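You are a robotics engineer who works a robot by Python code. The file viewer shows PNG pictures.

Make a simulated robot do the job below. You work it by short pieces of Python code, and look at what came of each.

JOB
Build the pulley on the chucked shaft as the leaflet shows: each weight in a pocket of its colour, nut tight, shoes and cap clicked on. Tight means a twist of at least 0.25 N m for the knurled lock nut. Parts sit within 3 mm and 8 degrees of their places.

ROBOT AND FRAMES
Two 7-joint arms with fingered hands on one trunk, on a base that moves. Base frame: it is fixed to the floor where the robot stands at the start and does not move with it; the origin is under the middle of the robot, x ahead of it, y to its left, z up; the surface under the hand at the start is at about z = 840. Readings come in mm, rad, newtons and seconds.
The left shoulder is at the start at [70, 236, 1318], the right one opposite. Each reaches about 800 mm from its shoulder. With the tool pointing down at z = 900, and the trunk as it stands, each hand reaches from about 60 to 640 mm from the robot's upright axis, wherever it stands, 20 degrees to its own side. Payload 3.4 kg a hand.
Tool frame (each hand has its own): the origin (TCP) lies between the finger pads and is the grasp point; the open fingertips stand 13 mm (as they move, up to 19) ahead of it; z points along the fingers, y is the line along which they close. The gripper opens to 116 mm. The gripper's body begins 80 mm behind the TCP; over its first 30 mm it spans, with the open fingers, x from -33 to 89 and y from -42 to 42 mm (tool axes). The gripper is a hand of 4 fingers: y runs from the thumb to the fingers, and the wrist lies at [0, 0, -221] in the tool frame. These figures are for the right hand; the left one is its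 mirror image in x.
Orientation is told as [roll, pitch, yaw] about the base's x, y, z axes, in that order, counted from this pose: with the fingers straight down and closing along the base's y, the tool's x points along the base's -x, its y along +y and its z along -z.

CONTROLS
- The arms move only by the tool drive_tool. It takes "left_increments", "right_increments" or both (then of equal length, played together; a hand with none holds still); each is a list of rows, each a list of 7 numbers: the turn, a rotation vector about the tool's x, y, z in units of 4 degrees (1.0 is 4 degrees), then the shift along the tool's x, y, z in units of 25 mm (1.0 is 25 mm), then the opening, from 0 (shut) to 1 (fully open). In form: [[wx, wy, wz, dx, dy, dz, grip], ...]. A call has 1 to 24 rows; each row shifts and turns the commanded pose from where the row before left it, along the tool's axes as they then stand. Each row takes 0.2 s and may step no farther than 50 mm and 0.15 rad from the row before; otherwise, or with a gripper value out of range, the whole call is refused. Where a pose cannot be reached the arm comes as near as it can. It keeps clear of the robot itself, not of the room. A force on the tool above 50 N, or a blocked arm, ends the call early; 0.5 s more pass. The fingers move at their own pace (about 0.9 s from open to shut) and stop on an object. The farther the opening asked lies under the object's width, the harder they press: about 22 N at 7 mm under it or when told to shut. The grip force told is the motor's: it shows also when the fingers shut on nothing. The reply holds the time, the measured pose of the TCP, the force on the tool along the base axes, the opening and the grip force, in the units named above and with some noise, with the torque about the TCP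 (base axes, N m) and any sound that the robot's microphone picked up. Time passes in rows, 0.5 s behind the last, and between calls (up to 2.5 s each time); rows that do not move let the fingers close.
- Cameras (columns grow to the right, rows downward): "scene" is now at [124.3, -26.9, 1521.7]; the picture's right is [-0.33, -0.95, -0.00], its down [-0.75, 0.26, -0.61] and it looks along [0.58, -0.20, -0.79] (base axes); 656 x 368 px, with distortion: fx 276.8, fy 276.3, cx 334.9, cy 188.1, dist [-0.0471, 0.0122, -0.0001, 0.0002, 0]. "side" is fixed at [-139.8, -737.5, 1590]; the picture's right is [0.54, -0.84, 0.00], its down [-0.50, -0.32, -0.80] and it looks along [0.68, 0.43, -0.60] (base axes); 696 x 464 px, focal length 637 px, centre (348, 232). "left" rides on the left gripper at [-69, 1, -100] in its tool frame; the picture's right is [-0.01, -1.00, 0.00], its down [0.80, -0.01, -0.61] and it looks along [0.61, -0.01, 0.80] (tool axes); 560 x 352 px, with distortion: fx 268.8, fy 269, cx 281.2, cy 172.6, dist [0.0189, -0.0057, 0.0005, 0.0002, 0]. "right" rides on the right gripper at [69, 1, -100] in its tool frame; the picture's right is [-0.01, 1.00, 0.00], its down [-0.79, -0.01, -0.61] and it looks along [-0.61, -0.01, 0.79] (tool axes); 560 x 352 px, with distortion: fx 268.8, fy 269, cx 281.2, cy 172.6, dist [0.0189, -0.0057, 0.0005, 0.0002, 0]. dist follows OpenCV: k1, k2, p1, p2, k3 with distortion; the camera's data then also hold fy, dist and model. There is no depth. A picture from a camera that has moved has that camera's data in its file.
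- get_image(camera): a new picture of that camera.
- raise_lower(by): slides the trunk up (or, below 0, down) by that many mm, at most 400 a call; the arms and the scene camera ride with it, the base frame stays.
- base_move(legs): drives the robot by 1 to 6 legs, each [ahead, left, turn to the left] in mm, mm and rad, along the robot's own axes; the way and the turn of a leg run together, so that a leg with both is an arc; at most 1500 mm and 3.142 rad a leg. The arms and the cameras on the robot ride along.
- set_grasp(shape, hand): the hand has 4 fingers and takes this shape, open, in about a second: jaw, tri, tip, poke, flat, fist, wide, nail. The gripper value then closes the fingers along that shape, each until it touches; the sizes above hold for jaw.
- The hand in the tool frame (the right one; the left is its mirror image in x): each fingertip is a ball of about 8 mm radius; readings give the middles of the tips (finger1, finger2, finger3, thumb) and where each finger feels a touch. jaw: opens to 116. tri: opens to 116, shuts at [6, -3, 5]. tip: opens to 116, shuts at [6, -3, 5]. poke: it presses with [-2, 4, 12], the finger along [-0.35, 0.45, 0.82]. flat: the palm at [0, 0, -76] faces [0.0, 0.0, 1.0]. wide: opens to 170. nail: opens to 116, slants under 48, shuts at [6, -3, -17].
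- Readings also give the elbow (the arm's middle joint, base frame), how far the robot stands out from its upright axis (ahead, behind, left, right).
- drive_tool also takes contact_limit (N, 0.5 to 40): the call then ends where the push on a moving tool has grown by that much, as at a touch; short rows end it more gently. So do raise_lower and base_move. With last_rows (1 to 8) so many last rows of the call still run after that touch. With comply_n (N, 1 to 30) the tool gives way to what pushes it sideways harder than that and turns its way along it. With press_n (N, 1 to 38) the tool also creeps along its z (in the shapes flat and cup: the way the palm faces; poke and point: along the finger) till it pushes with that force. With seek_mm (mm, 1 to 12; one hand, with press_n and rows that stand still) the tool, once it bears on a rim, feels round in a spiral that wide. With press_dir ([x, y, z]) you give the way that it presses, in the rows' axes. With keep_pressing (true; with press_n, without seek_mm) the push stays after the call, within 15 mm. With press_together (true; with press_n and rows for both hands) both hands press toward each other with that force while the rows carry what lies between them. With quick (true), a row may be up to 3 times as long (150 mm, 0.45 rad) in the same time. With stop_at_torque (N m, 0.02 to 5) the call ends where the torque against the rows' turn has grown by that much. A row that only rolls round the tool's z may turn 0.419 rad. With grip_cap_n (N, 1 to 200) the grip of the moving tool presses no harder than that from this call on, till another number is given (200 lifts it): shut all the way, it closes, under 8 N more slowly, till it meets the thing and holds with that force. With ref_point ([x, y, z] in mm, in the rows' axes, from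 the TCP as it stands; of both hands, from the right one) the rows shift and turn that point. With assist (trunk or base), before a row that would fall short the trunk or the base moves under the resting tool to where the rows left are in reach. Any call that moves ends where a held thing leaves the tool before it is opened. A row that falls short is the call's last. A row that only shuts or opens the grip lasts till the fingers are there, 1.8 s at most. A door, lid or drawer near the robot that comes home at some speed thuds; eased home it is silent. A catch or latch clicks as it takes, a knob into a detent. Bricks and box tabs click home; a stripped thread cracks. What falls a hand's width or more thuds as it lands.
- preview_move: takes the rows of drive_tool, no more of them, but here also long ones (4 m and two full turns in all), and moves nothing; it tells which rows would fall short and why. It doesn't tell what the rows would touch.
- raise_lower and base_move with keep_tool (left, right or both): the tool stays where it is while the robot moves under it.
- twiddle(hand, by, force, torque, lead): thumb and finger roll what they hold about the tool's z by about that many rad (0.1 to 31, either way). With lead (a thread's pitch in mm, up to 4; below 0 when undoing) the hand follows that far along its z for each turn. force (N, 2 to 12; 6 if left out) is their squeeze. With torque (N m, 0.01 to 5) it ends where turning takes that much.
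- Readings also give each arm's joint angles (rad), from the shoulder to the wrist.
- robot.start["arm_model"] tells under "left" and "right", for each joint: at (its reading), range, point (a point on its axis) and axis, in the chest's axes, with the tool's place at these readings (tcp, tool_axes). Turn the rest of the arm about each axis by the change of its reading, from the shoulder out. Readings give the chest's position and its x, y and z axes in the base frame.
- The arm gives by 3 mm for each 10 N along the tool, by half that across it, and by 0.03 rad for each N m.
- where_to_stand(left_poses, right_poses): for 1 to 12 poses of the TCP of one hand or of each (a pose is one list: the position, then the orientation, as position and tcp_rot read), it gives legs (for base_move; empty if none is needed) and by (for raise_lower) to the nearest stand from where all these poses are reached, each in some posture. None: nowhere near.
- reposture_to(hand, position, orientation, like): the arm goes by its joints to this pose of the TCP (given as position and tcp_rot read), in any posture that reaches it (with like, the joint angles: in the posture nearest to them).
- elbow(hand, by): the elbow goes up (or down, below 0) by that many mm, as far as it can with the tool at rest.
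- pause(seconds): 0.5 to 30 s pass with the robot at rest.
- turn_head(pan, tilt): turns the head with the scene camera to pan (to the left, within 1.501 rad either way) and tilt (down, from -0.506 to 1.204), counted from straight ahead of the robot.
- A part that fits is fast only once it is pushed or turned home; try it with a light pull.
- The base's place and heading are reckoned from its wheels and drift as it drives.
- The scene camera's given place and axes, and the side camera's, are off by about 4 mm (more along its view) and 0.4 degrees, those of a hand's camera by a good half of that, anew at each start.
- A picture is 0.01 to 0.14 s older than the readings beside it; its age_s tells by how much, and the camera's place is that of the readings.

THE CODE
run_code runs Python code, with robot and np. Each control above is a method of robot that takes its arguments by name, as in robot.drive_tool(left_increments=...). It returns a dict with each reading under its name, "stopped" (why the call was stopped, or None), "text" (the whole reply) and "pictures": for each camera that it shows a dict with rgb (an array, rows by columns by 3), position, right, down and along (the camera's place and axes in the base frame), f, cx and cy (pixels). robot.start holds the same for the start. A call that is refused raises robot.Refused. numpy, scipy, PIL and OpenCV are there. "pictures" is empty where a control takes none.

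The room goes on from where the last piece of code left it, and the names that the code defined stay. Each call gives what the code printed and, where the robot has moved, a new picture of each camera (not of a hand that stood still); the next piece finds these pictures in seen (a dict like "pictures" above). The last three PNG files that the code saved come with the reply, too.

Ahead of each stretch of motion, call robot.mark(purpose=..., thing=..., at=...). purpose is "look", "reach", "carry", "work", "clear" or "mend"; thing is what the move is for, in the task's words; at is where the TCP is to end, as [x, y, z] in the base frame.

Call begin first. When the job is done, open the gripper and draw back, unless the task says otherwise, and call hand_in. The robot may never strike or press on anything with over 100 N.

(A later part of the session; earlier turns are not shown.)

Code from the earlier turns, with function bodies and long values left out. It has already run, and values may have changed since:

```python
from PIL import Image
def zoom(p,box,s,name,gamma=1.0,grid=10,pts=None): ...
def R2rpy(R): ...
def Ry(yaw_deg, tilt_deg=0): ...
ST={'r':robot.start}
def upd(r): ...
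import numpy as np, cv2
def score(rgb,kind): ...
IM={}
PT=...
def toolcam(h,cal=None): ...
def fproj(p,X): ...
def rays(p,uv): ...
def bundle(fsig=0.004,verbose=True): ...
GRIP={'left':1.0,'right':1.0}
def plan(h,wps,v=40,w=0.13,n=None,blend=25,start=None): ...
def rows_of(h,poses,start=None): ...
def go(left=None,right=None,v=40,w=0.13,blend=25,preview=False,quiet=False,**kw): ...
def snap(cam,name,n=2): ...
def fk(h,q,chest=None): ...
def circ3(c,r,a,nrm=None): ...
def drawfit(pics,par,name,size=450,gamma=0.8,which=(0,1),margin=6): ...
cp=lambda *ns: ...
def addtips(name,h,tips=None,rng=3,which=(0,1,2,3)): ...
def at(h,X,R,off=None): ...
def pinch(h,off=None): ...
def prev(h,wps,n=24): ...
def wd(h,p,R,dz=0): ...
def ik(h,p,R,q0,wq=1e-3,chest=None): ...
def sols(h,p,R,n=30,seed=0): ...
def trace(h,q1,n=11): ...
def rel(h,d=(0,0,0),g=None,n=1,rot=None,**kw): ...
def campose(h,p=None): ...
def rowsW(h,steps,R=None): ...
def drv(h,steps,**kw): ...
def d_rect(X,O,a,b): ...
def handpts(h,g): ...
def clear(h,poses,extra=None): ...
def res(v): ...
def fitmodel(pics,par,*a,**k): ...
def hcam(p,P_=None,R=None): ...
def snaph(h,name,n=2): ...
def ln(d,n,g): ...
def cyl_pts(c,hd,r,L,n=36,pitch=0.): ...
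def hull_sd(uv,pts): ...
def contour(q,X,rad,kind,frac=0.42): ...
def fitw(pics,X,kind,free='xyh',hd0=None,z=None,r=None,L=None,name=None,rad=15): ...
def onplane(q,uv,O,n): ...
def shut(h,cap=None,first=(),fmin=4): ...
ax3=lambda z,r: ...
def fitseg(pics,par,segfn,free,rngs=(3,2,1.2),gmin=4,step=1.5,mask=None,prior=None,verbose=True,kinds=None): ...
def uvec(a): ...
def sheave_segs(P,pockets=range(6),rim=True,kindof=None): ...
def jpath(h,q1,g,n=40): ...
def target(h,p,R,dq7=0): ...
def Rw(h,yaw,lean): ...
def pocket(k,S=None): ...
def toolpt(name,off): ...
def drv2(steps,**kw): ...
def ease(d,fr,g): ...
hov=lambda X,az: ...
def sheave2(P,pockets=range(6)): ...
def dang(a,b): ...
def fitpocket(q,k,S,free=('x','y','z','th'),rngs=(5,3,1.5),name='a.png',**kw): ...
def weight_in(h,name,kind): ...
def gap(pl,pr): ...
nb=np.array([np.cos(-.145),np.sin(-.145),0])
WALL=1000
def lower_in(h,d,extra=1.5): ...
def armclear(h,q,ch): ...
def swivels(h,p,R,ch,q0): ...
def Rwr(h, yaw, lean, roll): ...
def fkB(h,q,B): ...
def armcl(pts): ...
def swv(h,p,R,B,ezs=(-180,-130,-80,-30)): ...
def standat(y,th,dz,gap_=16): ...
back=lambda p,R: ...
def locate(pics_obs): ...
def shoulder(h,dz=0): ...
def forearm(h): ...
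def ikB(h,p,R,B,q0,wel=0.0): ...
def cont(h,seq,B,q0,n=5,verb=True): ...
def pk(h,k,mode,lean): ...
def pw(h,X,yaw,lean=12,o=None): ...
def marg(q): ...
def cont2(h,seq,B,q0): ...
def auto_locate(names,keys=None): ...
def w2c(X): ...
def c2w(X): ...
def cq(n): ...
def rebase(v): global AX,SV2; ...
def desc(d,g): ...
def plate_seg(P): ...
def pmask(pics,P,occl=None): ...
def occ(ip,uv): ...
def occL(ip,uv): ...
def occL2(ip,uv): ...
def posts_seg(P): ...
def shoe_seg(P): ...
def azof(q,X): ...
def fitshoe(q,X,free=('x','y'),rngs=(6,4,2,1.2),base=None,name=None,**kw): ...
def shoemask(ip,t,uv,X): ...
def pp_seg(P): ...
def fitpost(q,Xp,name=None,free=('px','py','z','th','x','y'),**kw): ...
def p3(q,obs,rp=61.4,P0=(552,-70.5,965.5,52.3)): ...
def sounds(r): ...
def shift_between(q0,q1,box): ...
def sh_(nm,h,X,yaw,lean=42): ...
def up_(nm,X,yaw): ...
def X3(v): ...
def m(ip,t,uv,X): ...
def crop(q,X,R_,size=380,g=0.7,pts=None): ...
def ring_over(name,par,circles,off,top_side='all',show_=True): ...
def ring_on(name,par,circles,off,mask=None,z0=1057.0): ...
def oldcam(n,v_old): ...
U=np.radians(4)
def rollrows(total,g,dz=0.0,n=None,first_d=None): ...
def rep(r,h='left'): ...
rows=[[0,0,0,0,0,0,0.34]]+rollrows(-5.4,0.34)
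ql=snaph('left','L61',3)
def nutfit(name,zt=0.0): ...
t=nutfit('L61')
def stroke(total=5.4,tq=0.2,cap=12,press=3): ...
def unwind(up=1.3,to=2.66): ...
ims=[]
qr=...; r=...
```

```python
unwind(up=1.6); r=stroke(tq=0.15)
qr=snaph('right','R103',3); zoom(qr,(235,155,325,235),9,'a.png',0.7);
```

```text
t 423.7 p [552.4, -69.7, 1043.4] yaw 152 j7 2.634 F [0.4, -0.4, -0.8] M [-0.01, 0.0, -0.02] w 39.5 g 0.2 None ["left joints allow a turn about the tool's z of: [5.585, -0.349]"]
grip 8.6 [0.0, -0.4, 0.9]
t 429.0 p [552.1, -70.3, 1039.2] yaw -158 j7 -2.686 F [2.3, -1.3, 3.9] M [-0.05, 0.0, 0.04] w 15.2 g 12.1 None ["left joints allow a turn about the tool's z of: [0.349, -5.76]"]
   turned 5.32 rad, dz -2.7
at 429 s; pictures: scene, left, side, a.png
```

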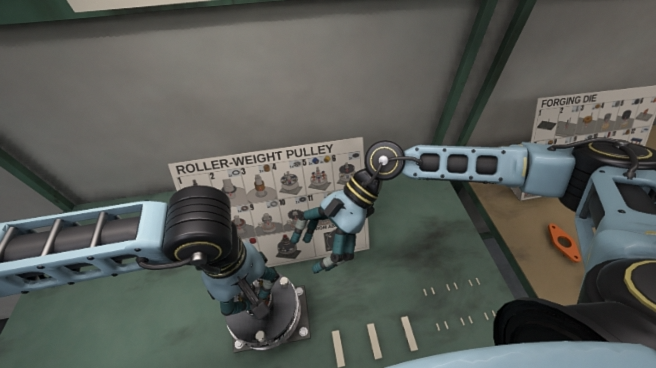

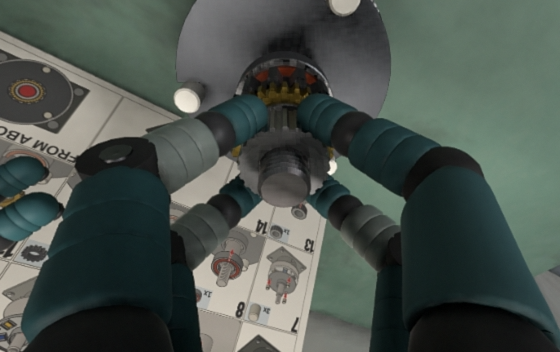

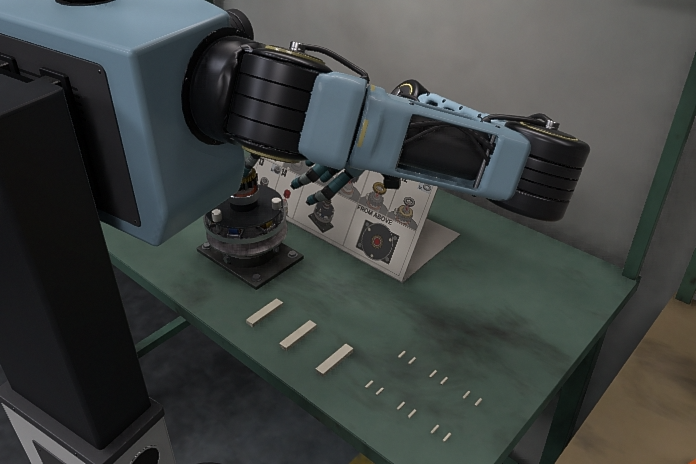

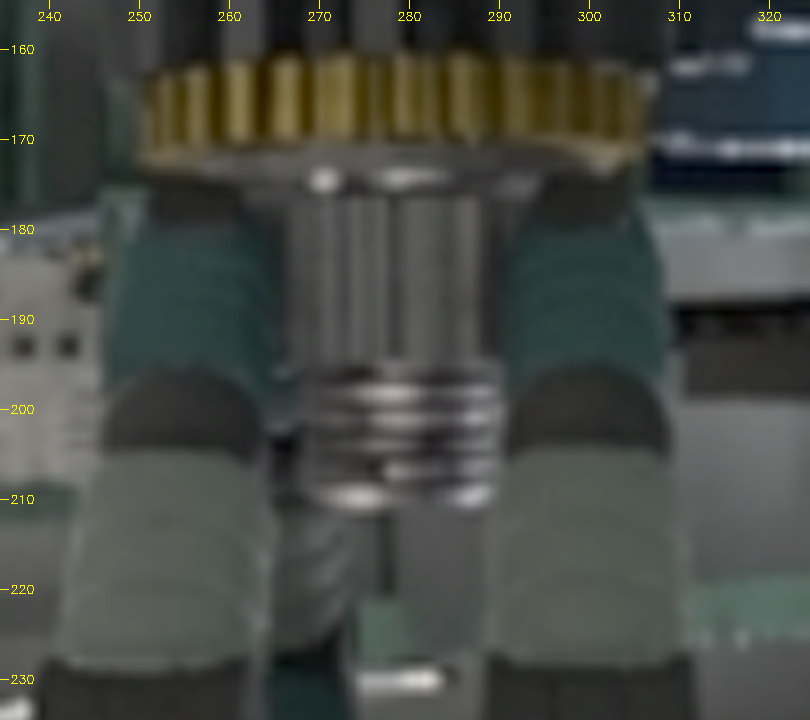

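```python
import inspect
pr=snaph('right','R_n0.png',3)
pl=snaph('left','L_n0.png',2)
zoom(pr,(225,135,335,235),9,'a.png',0.7)
rep(ST['r'])
print(ST['r']['text'])
```

```text
t 429.0 p [552.1, -70.3, 1039.2] yaw -158 j7 -2.686 F [2.3, -1.3, 3.9] M [-0.05, 0.0, 0.04] w 15.2 g 12.1 None ["left joints allow a turn about the tool's z of: [0.349, -5.76]"]
clock: 429.0
left_position: [552.1, -70.3, 1039.2]
left_tcp_rot: [0.001, -0.002, -2.76]
left_wrist_force: [2.3, -1.3, 3.9]
left_moment: [-0.05, 0.0, 0.04]
left_width: 15.2
left_grasp_force: 12.1
left_shape: tip
left_fingertips: [[-19.3, 13.6, 3.8], [19.5, 15.5, 3.7], [19.0, -16.3, 3.7], [-19.5, -13.3, 3.8]]
left_touch: [[-13.8, 11.9, 4.6], [15.0, 11.5, 4.4], [15.0, -12.0, 4.2], [-15.3, -10.7, 3.6]]
left_joint angles: [1.438, 0.611, -1.665, 2.248, -1.765, 1.504, -2.686]
left_elbow: [542.4, 235.7, 1286.1]
right_position: [592.2, -193.9, 1029.6]
right_tcp_rot: [0.004, -0.84, 1.881]
right_wrist_force: [0.0, -0.2, 0.4]
right_moment: [0.03, 0.02, 0.01]
right_width: 56.1
right_grasp_force: 0.1
right_shape: jaw
right_fingertips: [[19.0, 35.7, 3.9], [-19.0, 35.9, 2.9], [-19.0, -35.2, 3.9], [18.8, -36.6, 4.0]]
right_joint angles: [1.068, 1.004, -1.459, 1.99, -1.166, 0.946, 0.368]
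right_elbow: [459.1, -587.5, 1240.8]
left joints allow a turn about the tool's z of: [0.349, -5.76]
trunk travel left (down, up): [-829.0, 111.0]
robot x, y, heading: [237.3, -135.7, 0.005]
stands out: [462.0, 263.0, 429.0, 519.0]
chest position: [240.1, -137.8, 1320.7]
chest axes: [[1.0, 0.0038, -0.0025], [-0.0038, 1.0, 0.0009], [0.0025, -0.0009, 1.0]]
head pan, tilt: [-0.332, 0.911]
at 429 s; pictures: a.png
```

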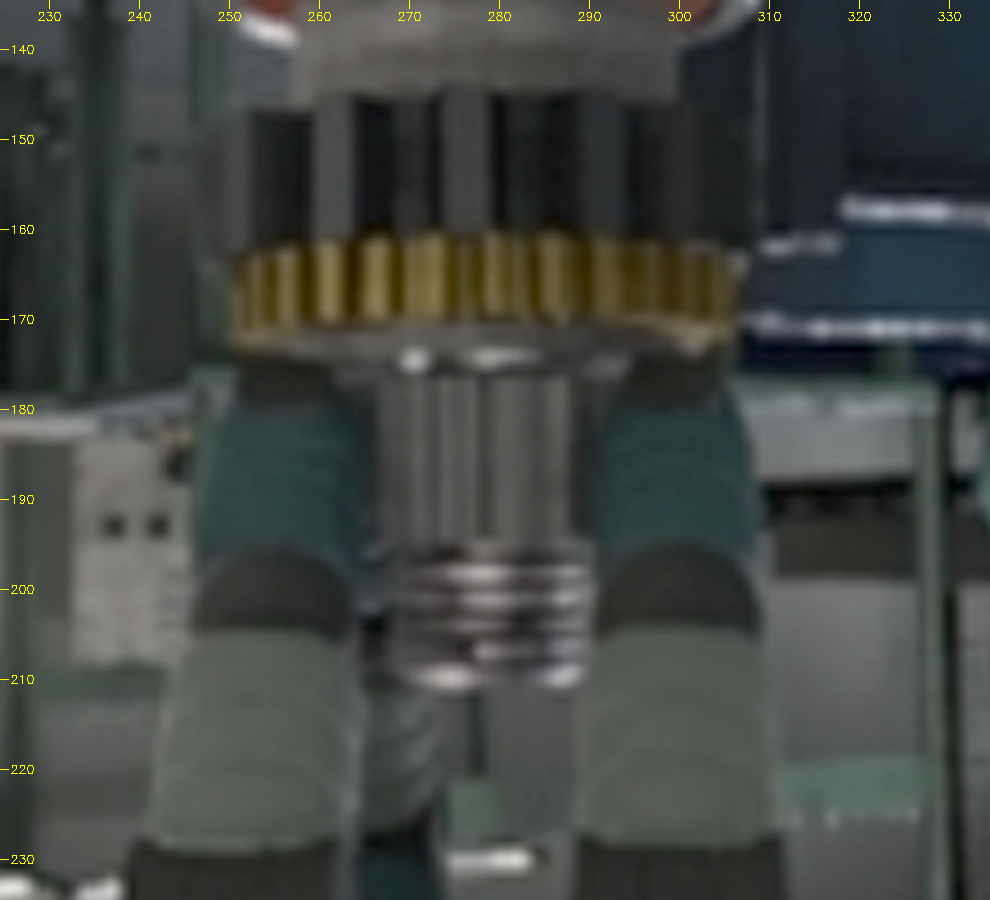

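```python
robot.mark(purpose='work',thing='knurled lock nut',at=[552.2,-70.4,1041])
r=unwind(up=2.8)
r=upd(robot.drive_tool(left_increments=[[0,0,0,0,0,0,0.0]],grip_cap_n=15)); GRIP['left']=0.0; rep(r)
j0=r['left_joint angles'][6]
rows=[[0,0,0.15/U,0,0,0.04/25,0.0]]*24
r=upd(robot.drive_tool(left_increments=rows,stop_at_torque=0.3)); rep(r)
print('turned',j0-r['left_joint angles'][6], r['left_touch'], r['left_fingertips'])
pr=snaph('right','R_n1.png',3)
zoom(pr,(225,135,335,235),9,'a.png',0.7)
```

```text
t 433.9 p [551.2, -70.6, 1042.4] yaw 151 j7 2.648 F [0.1, 1.3, 0.8] M [-0.01, -0.01, 0.02] w 41.2 g 0.1 None ["left joints allow a turn about the tool's z of: [5.585, -0.349]"]
t 435.9 p [552.1, -70.8, 1041.5] yaw 151 j7 2.642 F [-0.7, -2.3, -0.2] M [-0.06, -0.03, -0.05] w 19.0 g 14.6 None ["left joints allow a turn about the tool's z of: [5.585, -0.349]"]
t 441.3 p [554.0, -68.9, 1039.7] yaw -55 j7 -0.89 F [4.3, -1.6, 0.3] M [0.02, -0.01, 0.13] w 18.5 g 14.6 None ["left joints allow a turn about the tool's z of: [2.094, -4.014]"]
turned 3.532 [[-14.8, 9.8, 3.7], [15.1, 10.0, 3.6], [14.9, -11.5, 3.0], [-14.8, -10.5, 3.1]] [[-18.5, 14.1, 4.0], [19.1, 14.3, 4.1], [19.0, -16.4, 3.4], [-18.7, -15.5, 3.1]]
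at 441 s; pictures: scene, left, side, a.png
```

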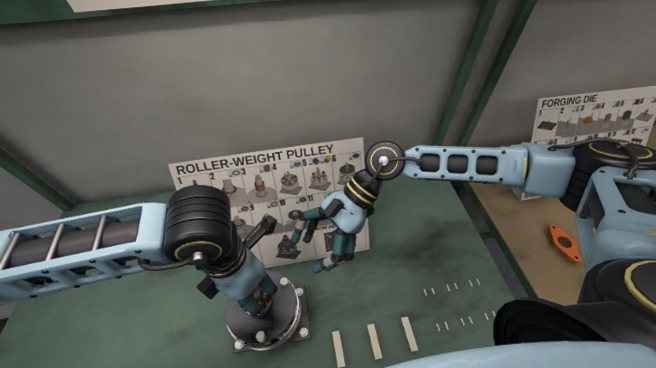

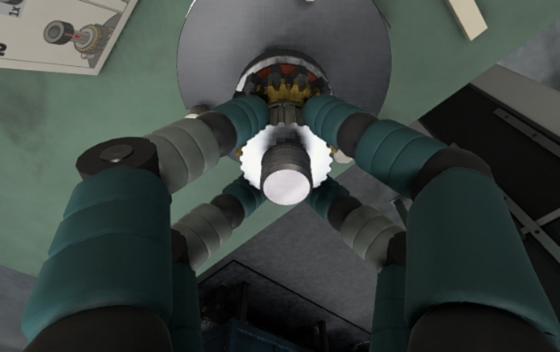

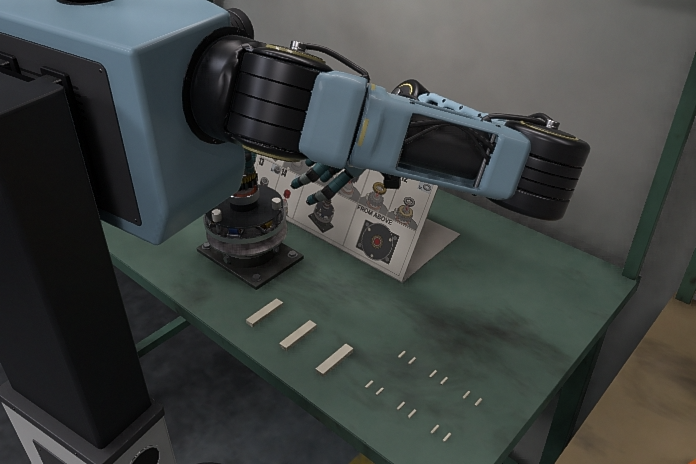

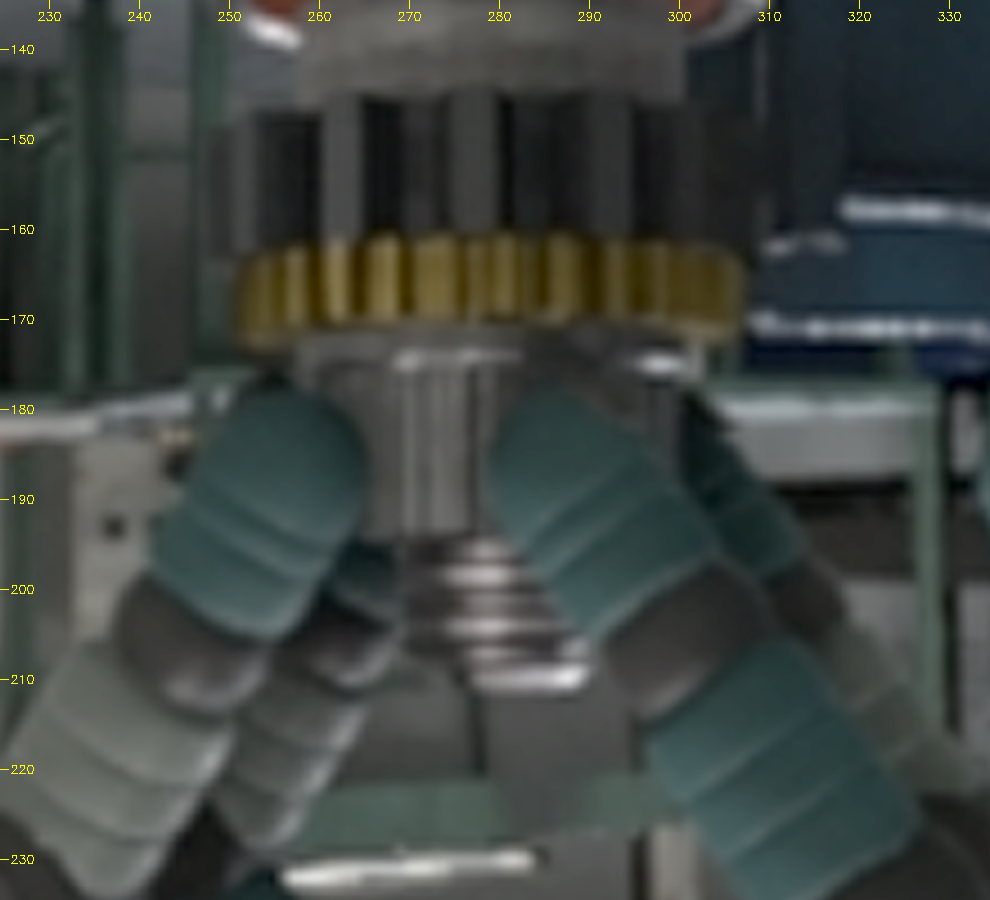

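```python
j0=ST['r']['left_joint angles'][6]
rows=[[0,0,0.11/U,0,0,0,0.0]]*16
r=upd(robot.drive_tool(left_increments=rows,stop_at_torque=0.28)); rep(r)
print('turned',j0-r['left_joint angles'][6], r['left_touch'], r['left_fingertips'])
print([l for l in r['text'].split('\n') if not l.startswith(('left_','right_'))])
pr=snaph('right','R_n2.png',3)
zoom(pr,(225,135,335,235),9,'a.png',0.7)
```

```text
t 444.2 p [553.5, -70.5, 1040.4] yaw -105 j7 -1.759 F [2.2, -2.5, -0.6] M [-0.04, -0.03, 0.26] w 17.3 g 14.8 stopped in row 9 (left hand): the torque grew by the amount asked; the commanded pose is now the measured one ["left joints allow a turn about the tool's z of: [1.222, -4.887]"]
turned 0.8689999999999999 [[-14.4, 10.3, 4.6], [14.3, 10.5, 4.0], [15.5, -11.9, 2.5], [-14.7, -11.0, 2.9]] [[-18.5, 14.1, 4.0], [19.1, 14.3, 4.1], [19.0, -16.4, 3.4], [-19.2, -13.7, 3.2]]
['clock: 444.2', "left joints allow a turn about the tool's z of: [1.222, -4.887]", 'trunk travel left (down, up): [-828.0, 112.0]', 'robot x, y, heading: [237.3, -135.7, 0.005]', 'stands out: [462.0, 263.0, 429.0, 519.0]', 'chest position: [241.3, -137.7, 1321.8]', 'chest axes: [[1.0, 0.0038, -0.003], [-0.0038, 1.0, 0.001], [0.003, -0.001, 1.0]]', 'head pan, tilt: [-0.332, 0.911]', 'stopped in row 9 (left hand): the torque grew by the amount asked; the commanded pose is now the measured one']
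at 444 s; pictures: scene, left, side, a.png
```

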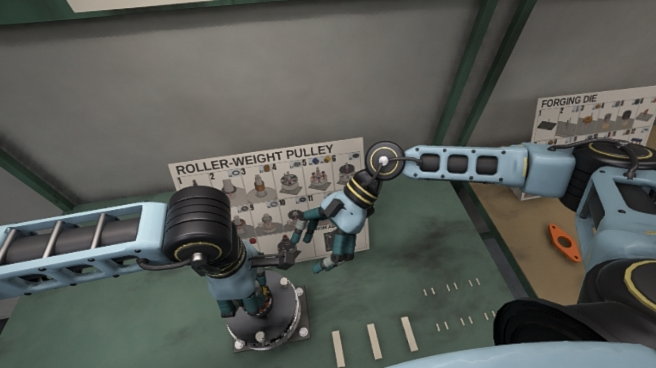

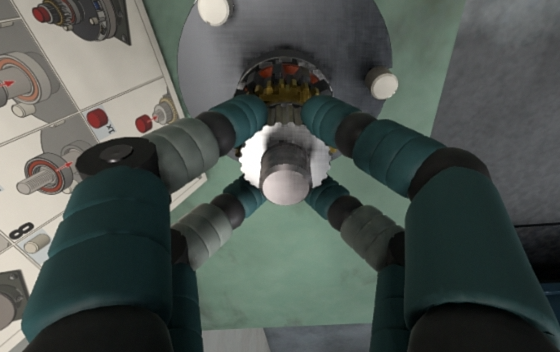

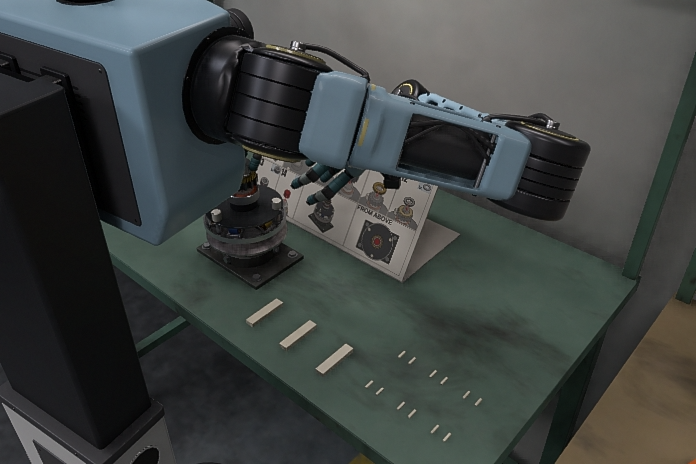

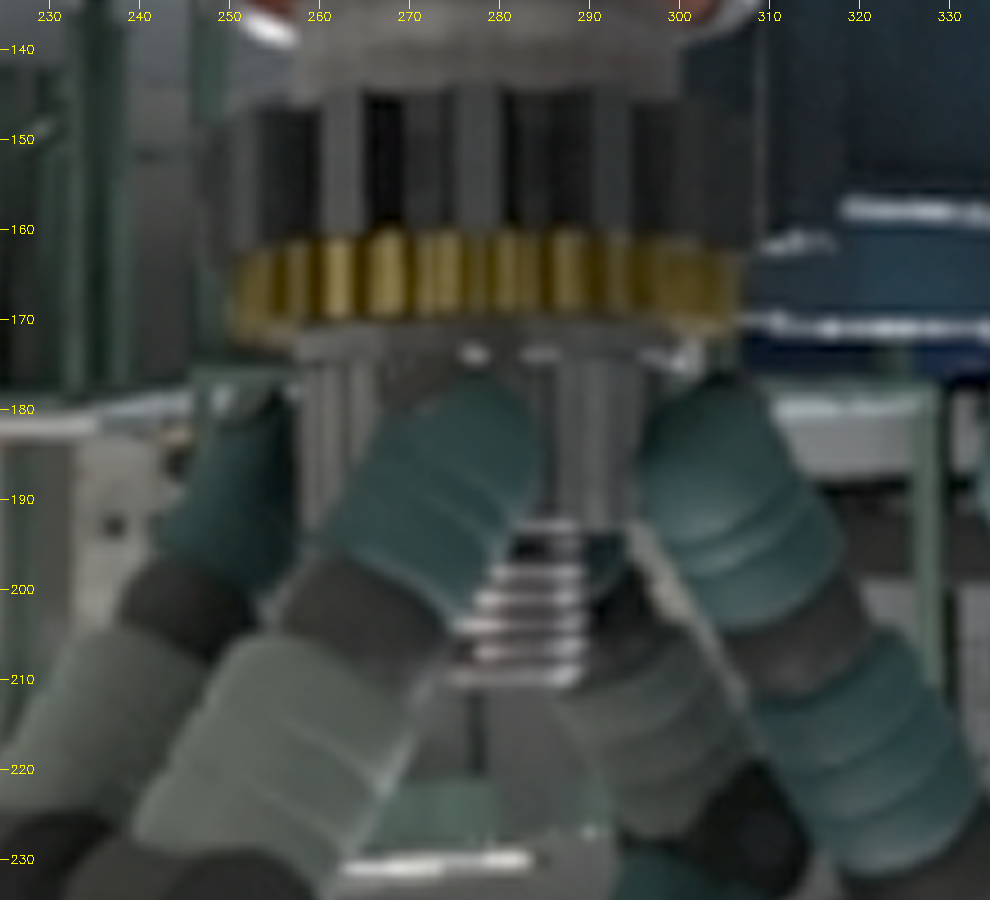

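```python
j0=ST['r']['left_joint angles'][6]
rows=[[0,0,0.04/U,0,0,0,0.0]]*4+[[0,0,0,0,0,0,0.0]]*2
r=upd(robot.drive_tool(left_increments=rows,stop_at_torque=0.3)); rep(r)
print('turned',j0-r['left_joint angles'][6], r['left_touch'], r['left_fingertips'])
print([l for l in r['text'].split('\n') if not l.startswith(('right_'))])
pr=snaph('right','R_n3.png',3)
zoom(pr,(225,135,335,235),9,'a.png',0.7)
```

```text
t 446.9 p [553.6, -70.7, 1040.3] yaw -113 j7 -1.906 F [1.6, 0.0, -0.1] M [-0.01, -0.01, 0.42] w 17.3 g 15.0 None ["left joints allow a turn about the tool's z of: [1.047, -5.061]"]
turned 0.14700000000000002 [[-14.4, 9.7, 3.7], [14.7, 9.5, 4.3], [14.6, -12.1, 2.4], [-15.6, -10.7, 3.5]] [[-18.5, 14.1, 4.0], [18.6, 13.8, 4.5], [19.0, -16.4, 3.4], [-19.2, -13.7, 3.2]]
['clock: 446.9', 'left_position: [553.6, -70.7, 1040.3]', 'left_tcp_rot: [0.002, -0.002, -1.978]', 'left_wrist_force: [1.6, 0.0, -0.1]', 'left_mean force: [2.27, -0.47, 0.2]', 'left_moment: [-0.01, -0.01, 0.42]', 'left_width: 17.3', 'left_grasp_force: 15.0', 'left_shape: tip', 'left_fingertips: [[-18.5, 14.1, 4.0], [18.6, 13.8, 4.5], [19.0, -16.4, 3.4], [-19.2, -13.7, 3.2]]', 'left_touch: [[-14.4, 9.7, 3.7], [14.7, 9.5, 4.3], [14.6, -12.1, 2.4], [-15.6, -10.7, 3.5]]', 'left_joint angles: [1.419, 0.611, -1.648, 2.246, -1.775, 1.52, -1.906]', 'left_elbow: [543.9, 235.0, 1279.5]', "left joints allow a turn about the tool's z of: [1.047, -5.061]", 'trunk travel left (down, up): [-828.0, 112.0]', 'robot x, y, heading: [237.4, -135.7, 0.005]', 'stands out: [462.0, 263.0, 429.0, 518.0]', 'chest position: [241.5, -137.2, 1321.8]', 'chest axes: [[1.0, 0.0038, -0.0032], [-0.0038, 1.0, 0.0006], [0.0032, -0.0006, 1.0]]', 'head pan, tilt: [-0.332, 0.911]']
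at 447 s; pictures: scene, left, side, a.png
```

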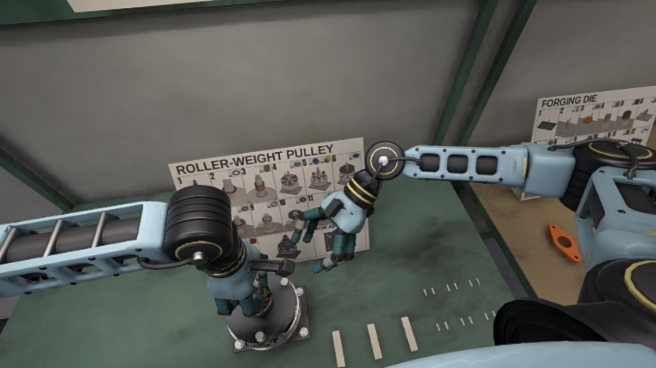

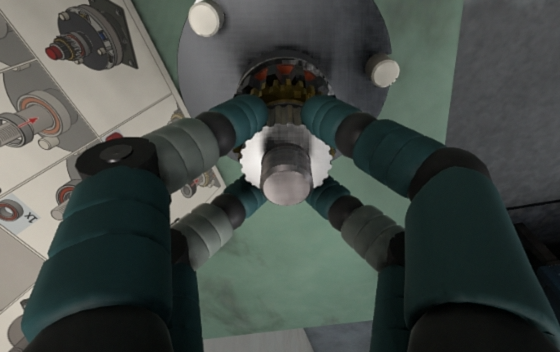

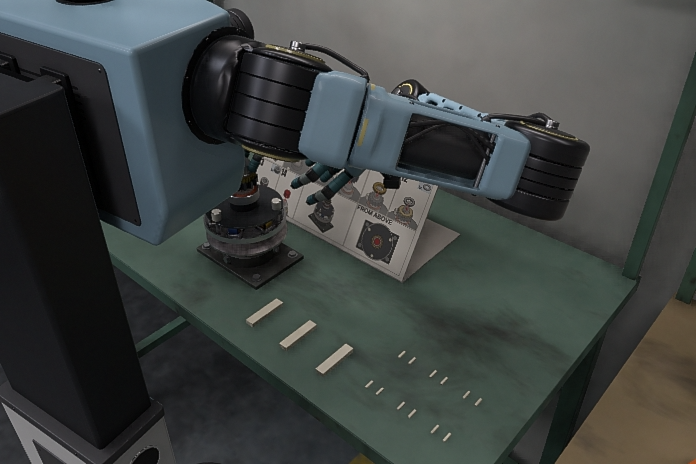

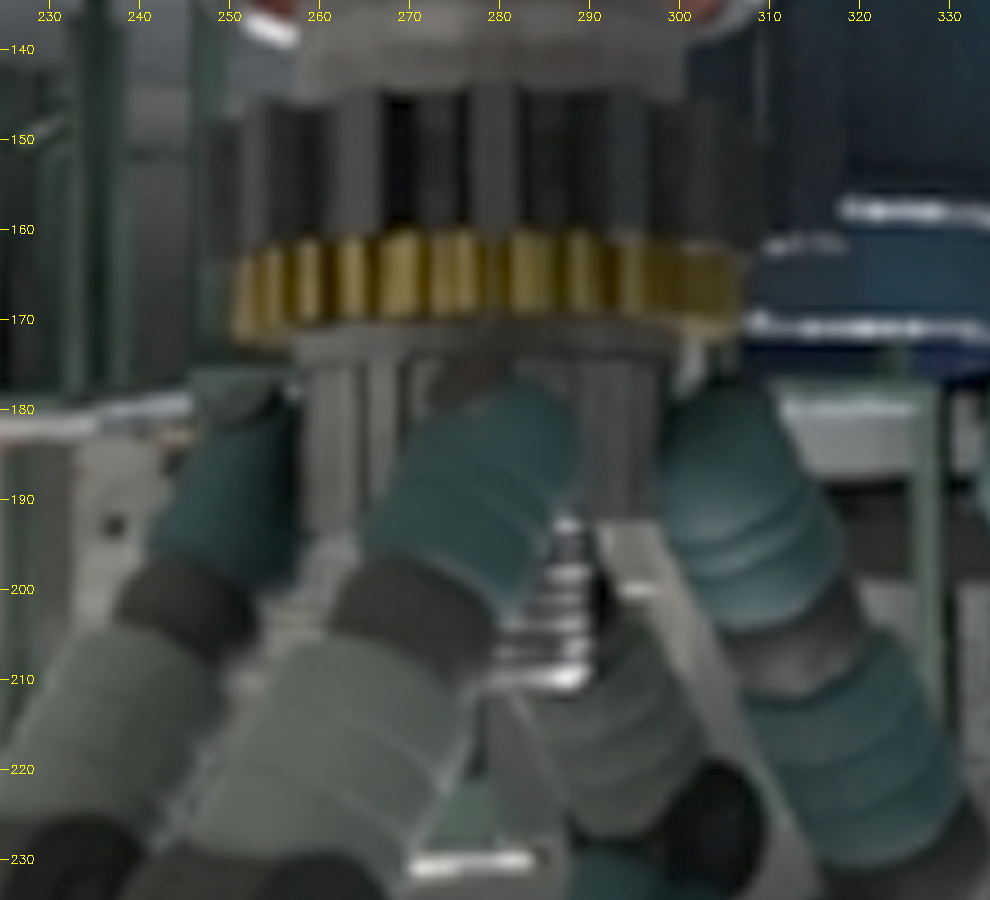

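```python
j0=ST['r']['left_joint angles'][6]
rows=[[0,0,0.05/U,0,0,0,0.0]]*6+[[0,0,0,0,0,0,0.0]]*2
r=upd(robot.drive_tool(left_increments=rows,stop_at_torque=0.25)); rep(r)
print('turned',j0-r['left_joint angles'][6], r['left_touch'], r['left_fingertips'])
print([l for l in r['text'].split('\n') if not l.startswith(('right_','left_'))])
pr=snaph('right','R_n4.png',3)
zoom(pr,(225,135,335,235),9,'a.png',0.7)
```

```text
t 449.9 p [554.2, -71.1, 1039.7] yaw -131 j7 -2.21 F [2.4, -3.1, -0.2] M [-0.02, 0.03, 0.43] w 17.1 g 14.8 None ["left joints allow a turn about the tool's z of: [0.698, -5.411]"]
turned 0.30400000000000005 [[-14.3, 10.8, 4.4], [15.0, 9.2, 2.5], [14.3, -14.5, 3.1], [-16.9, -11.6, 2.7]] [[-18.5, 14.7, 4.3], [18.6, 11.6, 2.9], [19.0, -16.4, 3.4], [-19.7, -12.7, 3.1]]
['clock: 449.9', "left joints allow a turn about the tool's z of: [0.698, -5.411]", 'trunk travel left (down, up): [-828.0, 112.0]', 'robot x, y, heading: [237.4, -135.7, 0.005]', 'stands out: [462.0, 263.0, 428.0, 519.0]', 'chest position: [241.5, -137.8, 1321.8]', 'chest axes: [[1.0, 0.0038, -0.0031], [-0.0038, 1.0, 0.0011], [0.0031, -0.0011, 1.0]]', 'head pan, tilt: [-0.332, 0.911]']
at 450 s; pictures: scene, left, side, a.png
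```

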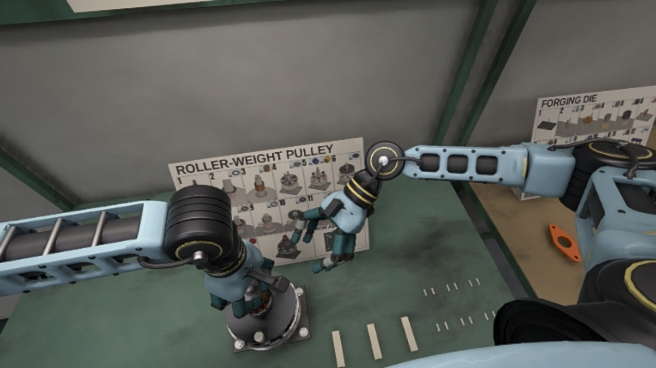

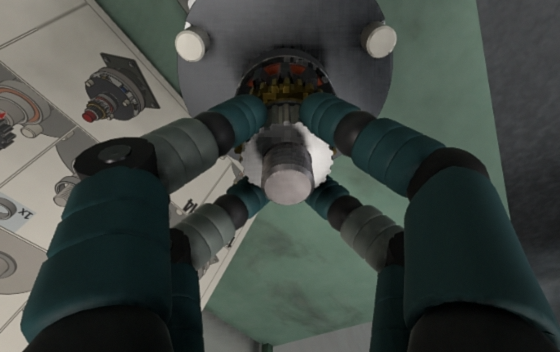

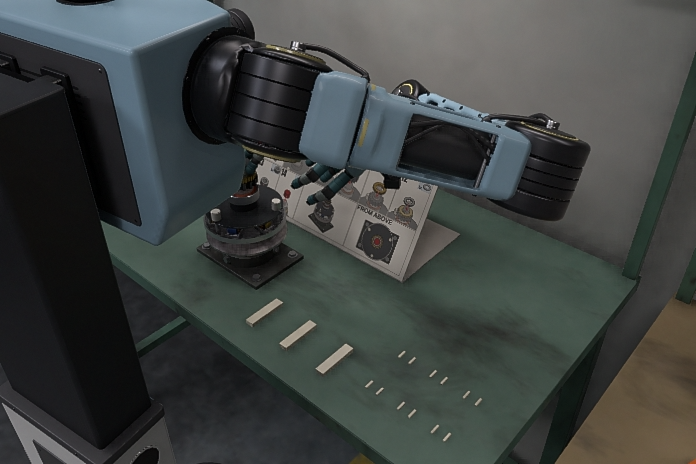

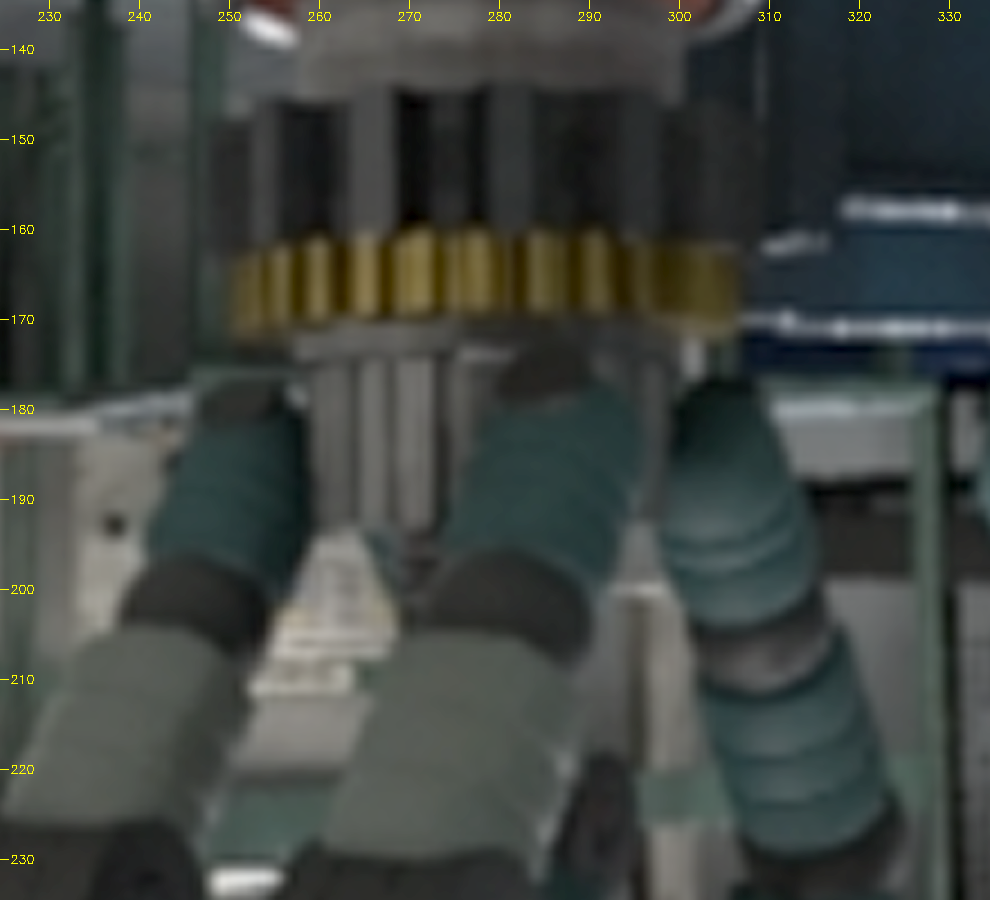

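```python
pl0=snaph('left','L_n4.png',2)
j0=ST['r']['left_joint angles'][6]
rows=[[0,0,0,0,0,0,0.0]]*2+[[0,0,0.04/U,0,0,0,0.0]]*5+[[0,0,0,0,0,0,0.0]]*1
r=upd(robot.drive_tool(left_increments=rows,stop_at_torque=0.25,grip_cap_n=22)); rep(r)
print('turned',j0-r['left_joint angles'][6], r['left_touch'], r['left_fingertips'])
print([l for l in r['text'].split('\n') if not l.startswith(('right_','left_'))])
pr=snaph('right','R_n5.png',3)
pl1=snaph('left','L_n5.png',2)
zoom(pr,(225,135,335,235),9,'a.png',0.7)
a=zoom(pl0,(230,110,340,215),5,None,1.0); b=zoom(pl1,(230,110,340,215),5,None,1.0)
Image.fromarray(np.hstack([a,b])).save('b.png')
```

```text
t 452.1 p [556.1, -71.2, 1038.8] yaw -142 j7 -2.402 F [4.9, -1.7, 0.6] M [-0.1, 0.05, 0.53] w 15.8 g 21.8 None ["left joints allow a turn about the tool's z of: [0.524, -5.585]"]
turned 0.19200000000000017 [[-15.5, 10.0, 4.8], [14.9, 6.9, 3.1], [13.9, -11.2, 3.4], [-18.1, -9.3, 1.6]] [[-19.4, 13.7, 3.8], [18.9, 8.8, 3.0], [18.9, -13.7, 3.1], [-21.9, -11.4, 2.4]]
['clock: 452.1', "left joints allow a turn about the tool's z of: [0.524, -5.585]", 'trunk travel left (down, up): [-828.0, 112.0]', 'robot x, y, heading: [237.4, -135.7, 0.005]', 'stands out: [463.0, 263.0, 429.0, 519.0]', 'chest position: [241.8, -137.6, 1321.7]', 'chest axes: [[1.0, 0.0038, -0.0039], [-0.0038, 1.0, 0.0009], [0.0039, -0.0009, 1.0]]', 'head pan, tilt: [-0.332, 0.911]']
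at 452 s; pictures: scene, left, side, a.png, b.png
```

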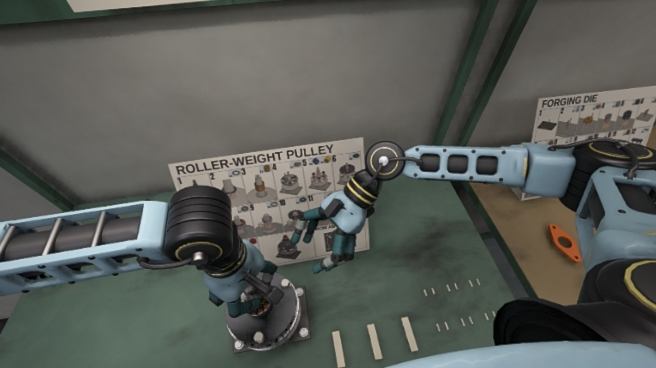

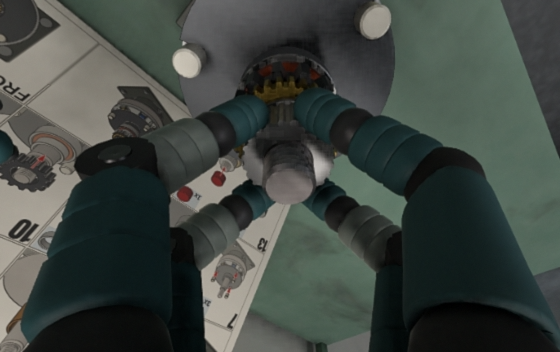

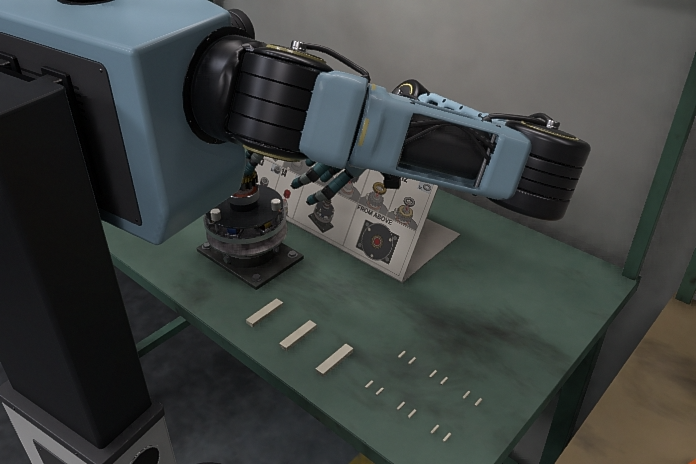

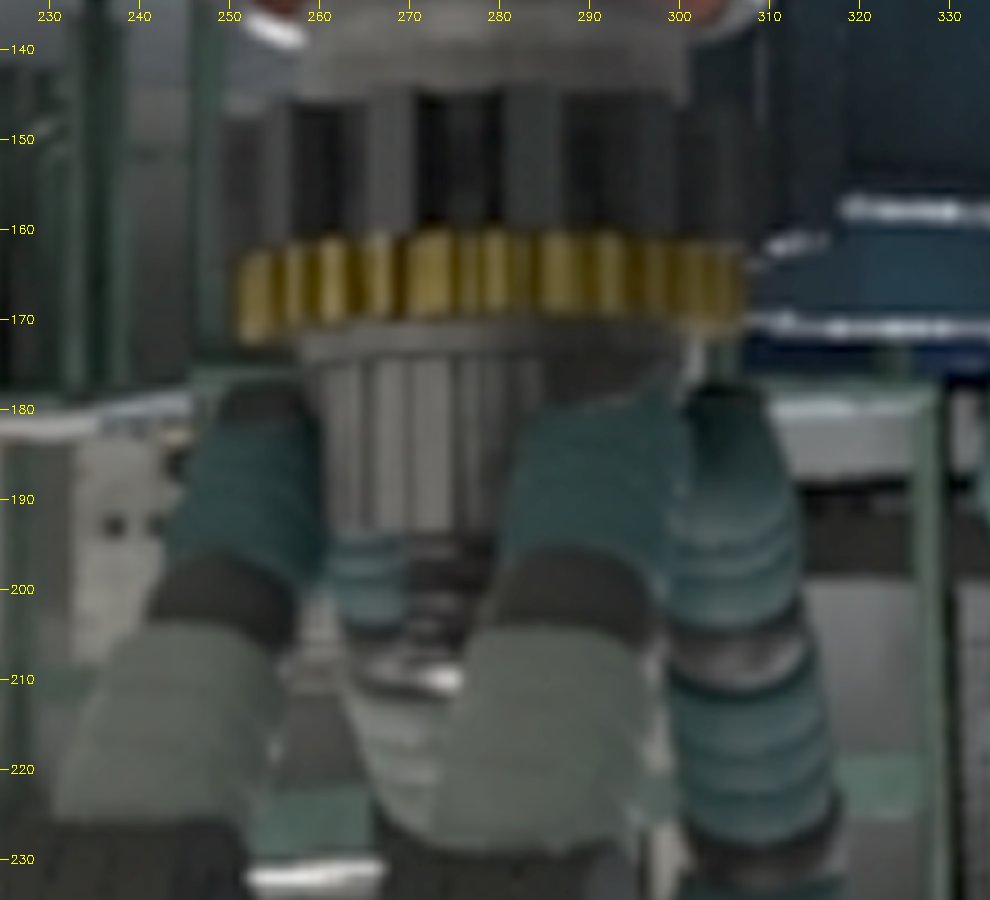

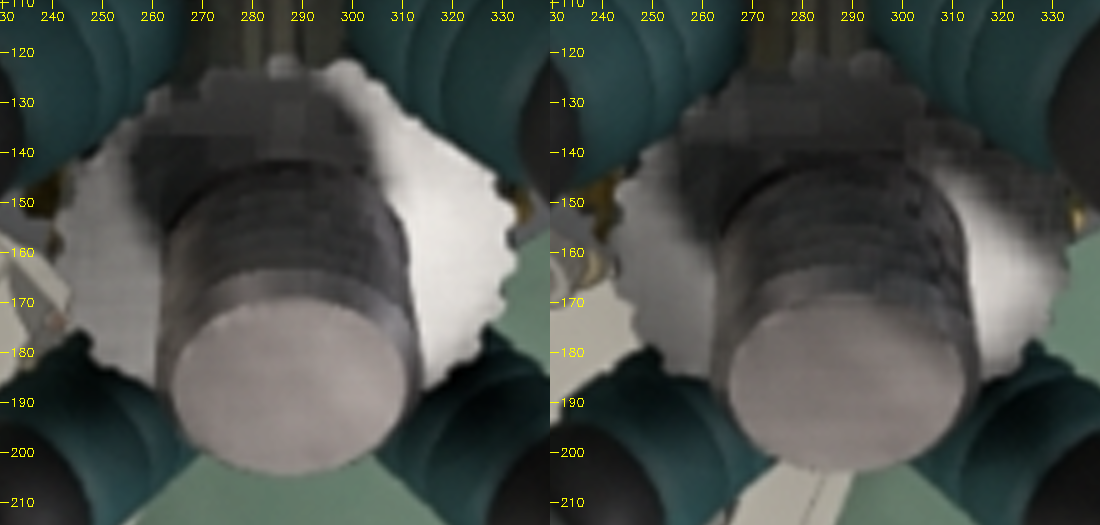

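```python
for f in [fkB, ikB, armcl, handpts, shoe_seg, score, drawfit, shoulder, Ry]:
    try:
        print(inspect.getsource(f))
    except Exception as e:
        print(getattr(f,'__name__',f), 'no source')
print({k:v for k,v in PT.items() if 'cap' in k or 'red' in k})
print(list(IM.keys()))
CAP=w2c([940,25,848]); print(CAP, WALL, nb)
for n in ['L56','L57','L58']:
    q=hcam(IM[n]); print(n,q['position'],fproj(q,CAP))
```

```text
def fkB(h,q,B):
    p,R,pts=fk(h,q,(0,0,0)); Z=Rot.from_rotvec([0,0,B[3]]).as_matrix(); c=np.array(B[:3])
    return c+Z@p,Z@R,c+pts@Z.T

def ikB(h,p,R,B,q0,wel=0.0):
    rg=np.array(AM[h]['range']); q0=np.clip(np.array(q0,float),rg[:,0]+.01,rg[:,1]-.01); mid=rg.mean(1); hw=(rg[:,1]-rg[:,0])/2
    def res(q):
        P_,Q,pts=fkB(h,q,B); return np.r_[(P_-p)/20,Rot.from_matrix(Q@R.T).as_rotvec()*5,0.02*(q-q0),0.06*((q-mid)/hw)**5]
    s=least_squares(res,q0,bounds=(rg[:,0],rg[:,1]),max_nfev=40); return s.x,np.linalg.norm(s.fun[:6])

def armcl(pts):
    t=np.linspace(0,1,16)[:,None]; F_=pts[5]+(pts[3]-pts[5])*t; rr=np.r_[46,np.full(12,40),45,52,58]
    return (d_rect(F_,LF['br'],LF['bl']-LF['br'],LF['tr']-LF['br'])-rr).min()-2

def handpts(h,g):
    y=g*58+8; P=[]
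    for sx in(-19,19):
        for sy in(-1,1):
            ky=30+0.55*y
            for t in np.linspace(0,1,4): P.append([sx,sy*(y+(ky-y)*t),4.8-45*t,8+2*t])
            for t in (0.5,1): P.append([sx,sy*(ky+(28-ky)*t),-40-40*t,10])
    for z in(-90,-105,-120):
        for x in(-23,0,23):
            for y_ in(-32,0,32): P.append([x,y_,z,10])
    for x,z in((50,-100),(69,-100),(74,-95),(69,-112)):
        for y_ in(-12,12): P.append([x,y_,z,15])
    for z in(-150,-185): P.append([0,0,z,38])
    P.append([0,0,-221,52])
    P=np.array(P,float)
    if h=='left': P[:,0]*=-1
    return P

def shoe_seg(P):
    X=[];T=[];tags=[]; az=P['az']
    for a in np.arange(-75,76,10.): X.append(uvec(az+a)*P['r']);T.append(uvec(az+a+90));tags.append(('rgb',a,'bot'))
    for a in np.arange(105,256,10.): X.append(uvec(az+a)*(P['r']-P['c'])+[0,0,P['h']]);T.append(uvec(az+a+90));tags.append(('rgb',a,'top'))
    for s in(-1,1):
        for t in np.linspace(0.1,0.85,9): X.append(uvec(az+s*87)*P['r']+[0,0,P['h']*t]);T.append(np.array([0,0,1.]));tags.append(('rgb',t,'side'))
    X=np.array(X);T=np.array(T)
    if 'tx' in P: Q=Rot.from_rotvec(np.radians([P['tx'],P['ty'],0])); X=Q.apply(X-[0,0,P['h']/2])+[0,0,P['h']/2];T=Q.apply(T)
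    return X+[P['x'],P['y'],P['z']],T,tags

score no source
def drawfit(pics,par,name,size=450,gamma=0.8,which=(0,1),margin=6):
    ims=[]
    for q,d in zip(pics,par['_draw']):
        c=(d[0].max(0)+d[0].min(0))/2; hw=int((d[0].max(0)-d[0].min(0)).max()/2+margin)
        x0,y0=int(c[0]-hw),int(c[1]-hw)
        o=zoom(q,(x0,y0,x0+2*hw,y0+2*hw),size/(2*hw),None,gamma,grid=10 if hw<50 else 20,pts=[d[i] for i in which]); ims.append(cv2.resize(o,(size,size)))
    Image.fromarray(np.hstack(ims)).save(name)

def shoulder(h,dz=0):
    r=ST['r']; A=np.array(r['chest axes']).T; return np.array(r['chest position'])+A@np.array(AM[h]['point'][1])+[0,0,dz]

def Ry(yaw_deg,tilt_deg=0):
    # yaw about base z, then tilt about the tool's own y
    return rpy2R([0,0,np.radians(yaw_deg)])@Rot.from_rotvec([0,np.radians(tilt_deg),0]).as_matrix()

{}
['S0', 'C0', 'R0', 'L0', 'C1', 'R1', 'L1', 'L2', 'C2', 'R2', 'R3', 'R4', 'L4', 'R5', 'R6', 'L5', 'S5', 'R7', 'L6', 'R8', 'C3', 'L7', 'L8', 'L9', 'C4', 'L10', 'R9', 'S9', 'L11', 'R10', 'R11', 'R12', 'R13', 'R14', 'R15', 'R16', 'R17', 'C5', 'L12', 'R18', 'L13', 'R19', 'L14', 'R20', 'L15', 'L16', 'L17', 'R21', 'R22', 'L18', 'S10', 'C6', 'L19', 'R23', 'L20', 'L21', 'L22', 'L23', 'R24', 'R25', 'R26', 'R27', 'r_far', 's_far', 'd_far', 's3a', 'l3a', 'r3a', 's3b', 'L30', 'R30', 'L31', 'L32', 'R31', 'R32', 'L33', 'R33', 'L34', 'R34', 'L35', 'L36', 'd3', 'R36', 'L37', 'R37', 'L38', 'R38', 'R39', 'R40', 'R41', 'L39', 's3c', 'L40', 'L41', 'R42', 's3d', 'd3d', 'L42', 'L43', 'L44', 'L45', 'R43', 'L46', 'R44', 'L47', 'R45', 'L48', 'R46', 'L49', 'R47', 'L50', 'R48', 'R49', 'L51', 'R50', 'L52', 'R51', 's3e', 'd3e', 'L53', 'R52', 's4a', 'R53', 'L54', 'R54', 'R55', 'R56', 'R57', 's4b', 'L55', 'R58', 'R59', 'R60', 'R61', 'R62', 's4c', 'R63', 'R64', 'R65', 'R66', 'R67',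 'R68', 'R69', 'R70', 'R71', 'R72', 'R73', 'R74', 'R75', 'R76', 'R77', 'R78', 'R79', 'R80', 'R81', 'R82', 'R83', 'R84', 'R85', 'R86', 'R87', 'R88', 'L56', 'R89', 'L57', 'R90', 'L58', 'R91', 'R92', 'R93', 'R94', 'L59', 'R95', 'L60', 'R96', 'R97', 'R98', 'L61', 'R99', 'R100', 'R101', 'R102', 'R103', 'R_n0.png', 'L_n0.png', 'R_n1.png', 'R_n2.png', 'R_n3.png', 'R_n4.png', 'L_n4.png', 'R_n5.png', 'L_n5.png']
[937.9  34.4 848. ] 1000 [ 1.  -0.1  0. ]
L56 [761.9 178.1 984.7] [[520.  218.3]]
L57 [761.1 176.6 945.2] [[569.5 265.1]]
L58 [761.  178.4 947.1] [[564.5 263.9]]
at 452 s; pictures: none, as the robot has not moved
```

```python
ims=[]
for n in ['L56','L57','L58']:
    ims.append(IM[n]['rgb'])
Image.fromarray(np.vstack([np.hstack(ims[:2]),np.hstack([ims[2],IM['L55']['rgb']])])).save('a.png')
q=hcam(IM['L56']); zoom(q,(480,180,560,260),9,'b.png',0.8)
s=robot.get_image(camera='scene'); 
Image.fromarray(np.vstack([IM['d3e']['rgb'][:368,:656],IM['s4a']['rgb'][:368,:656]])).save('c.png')
```

```text
at 452 s; pictures: a.png, b.png, c.png
```

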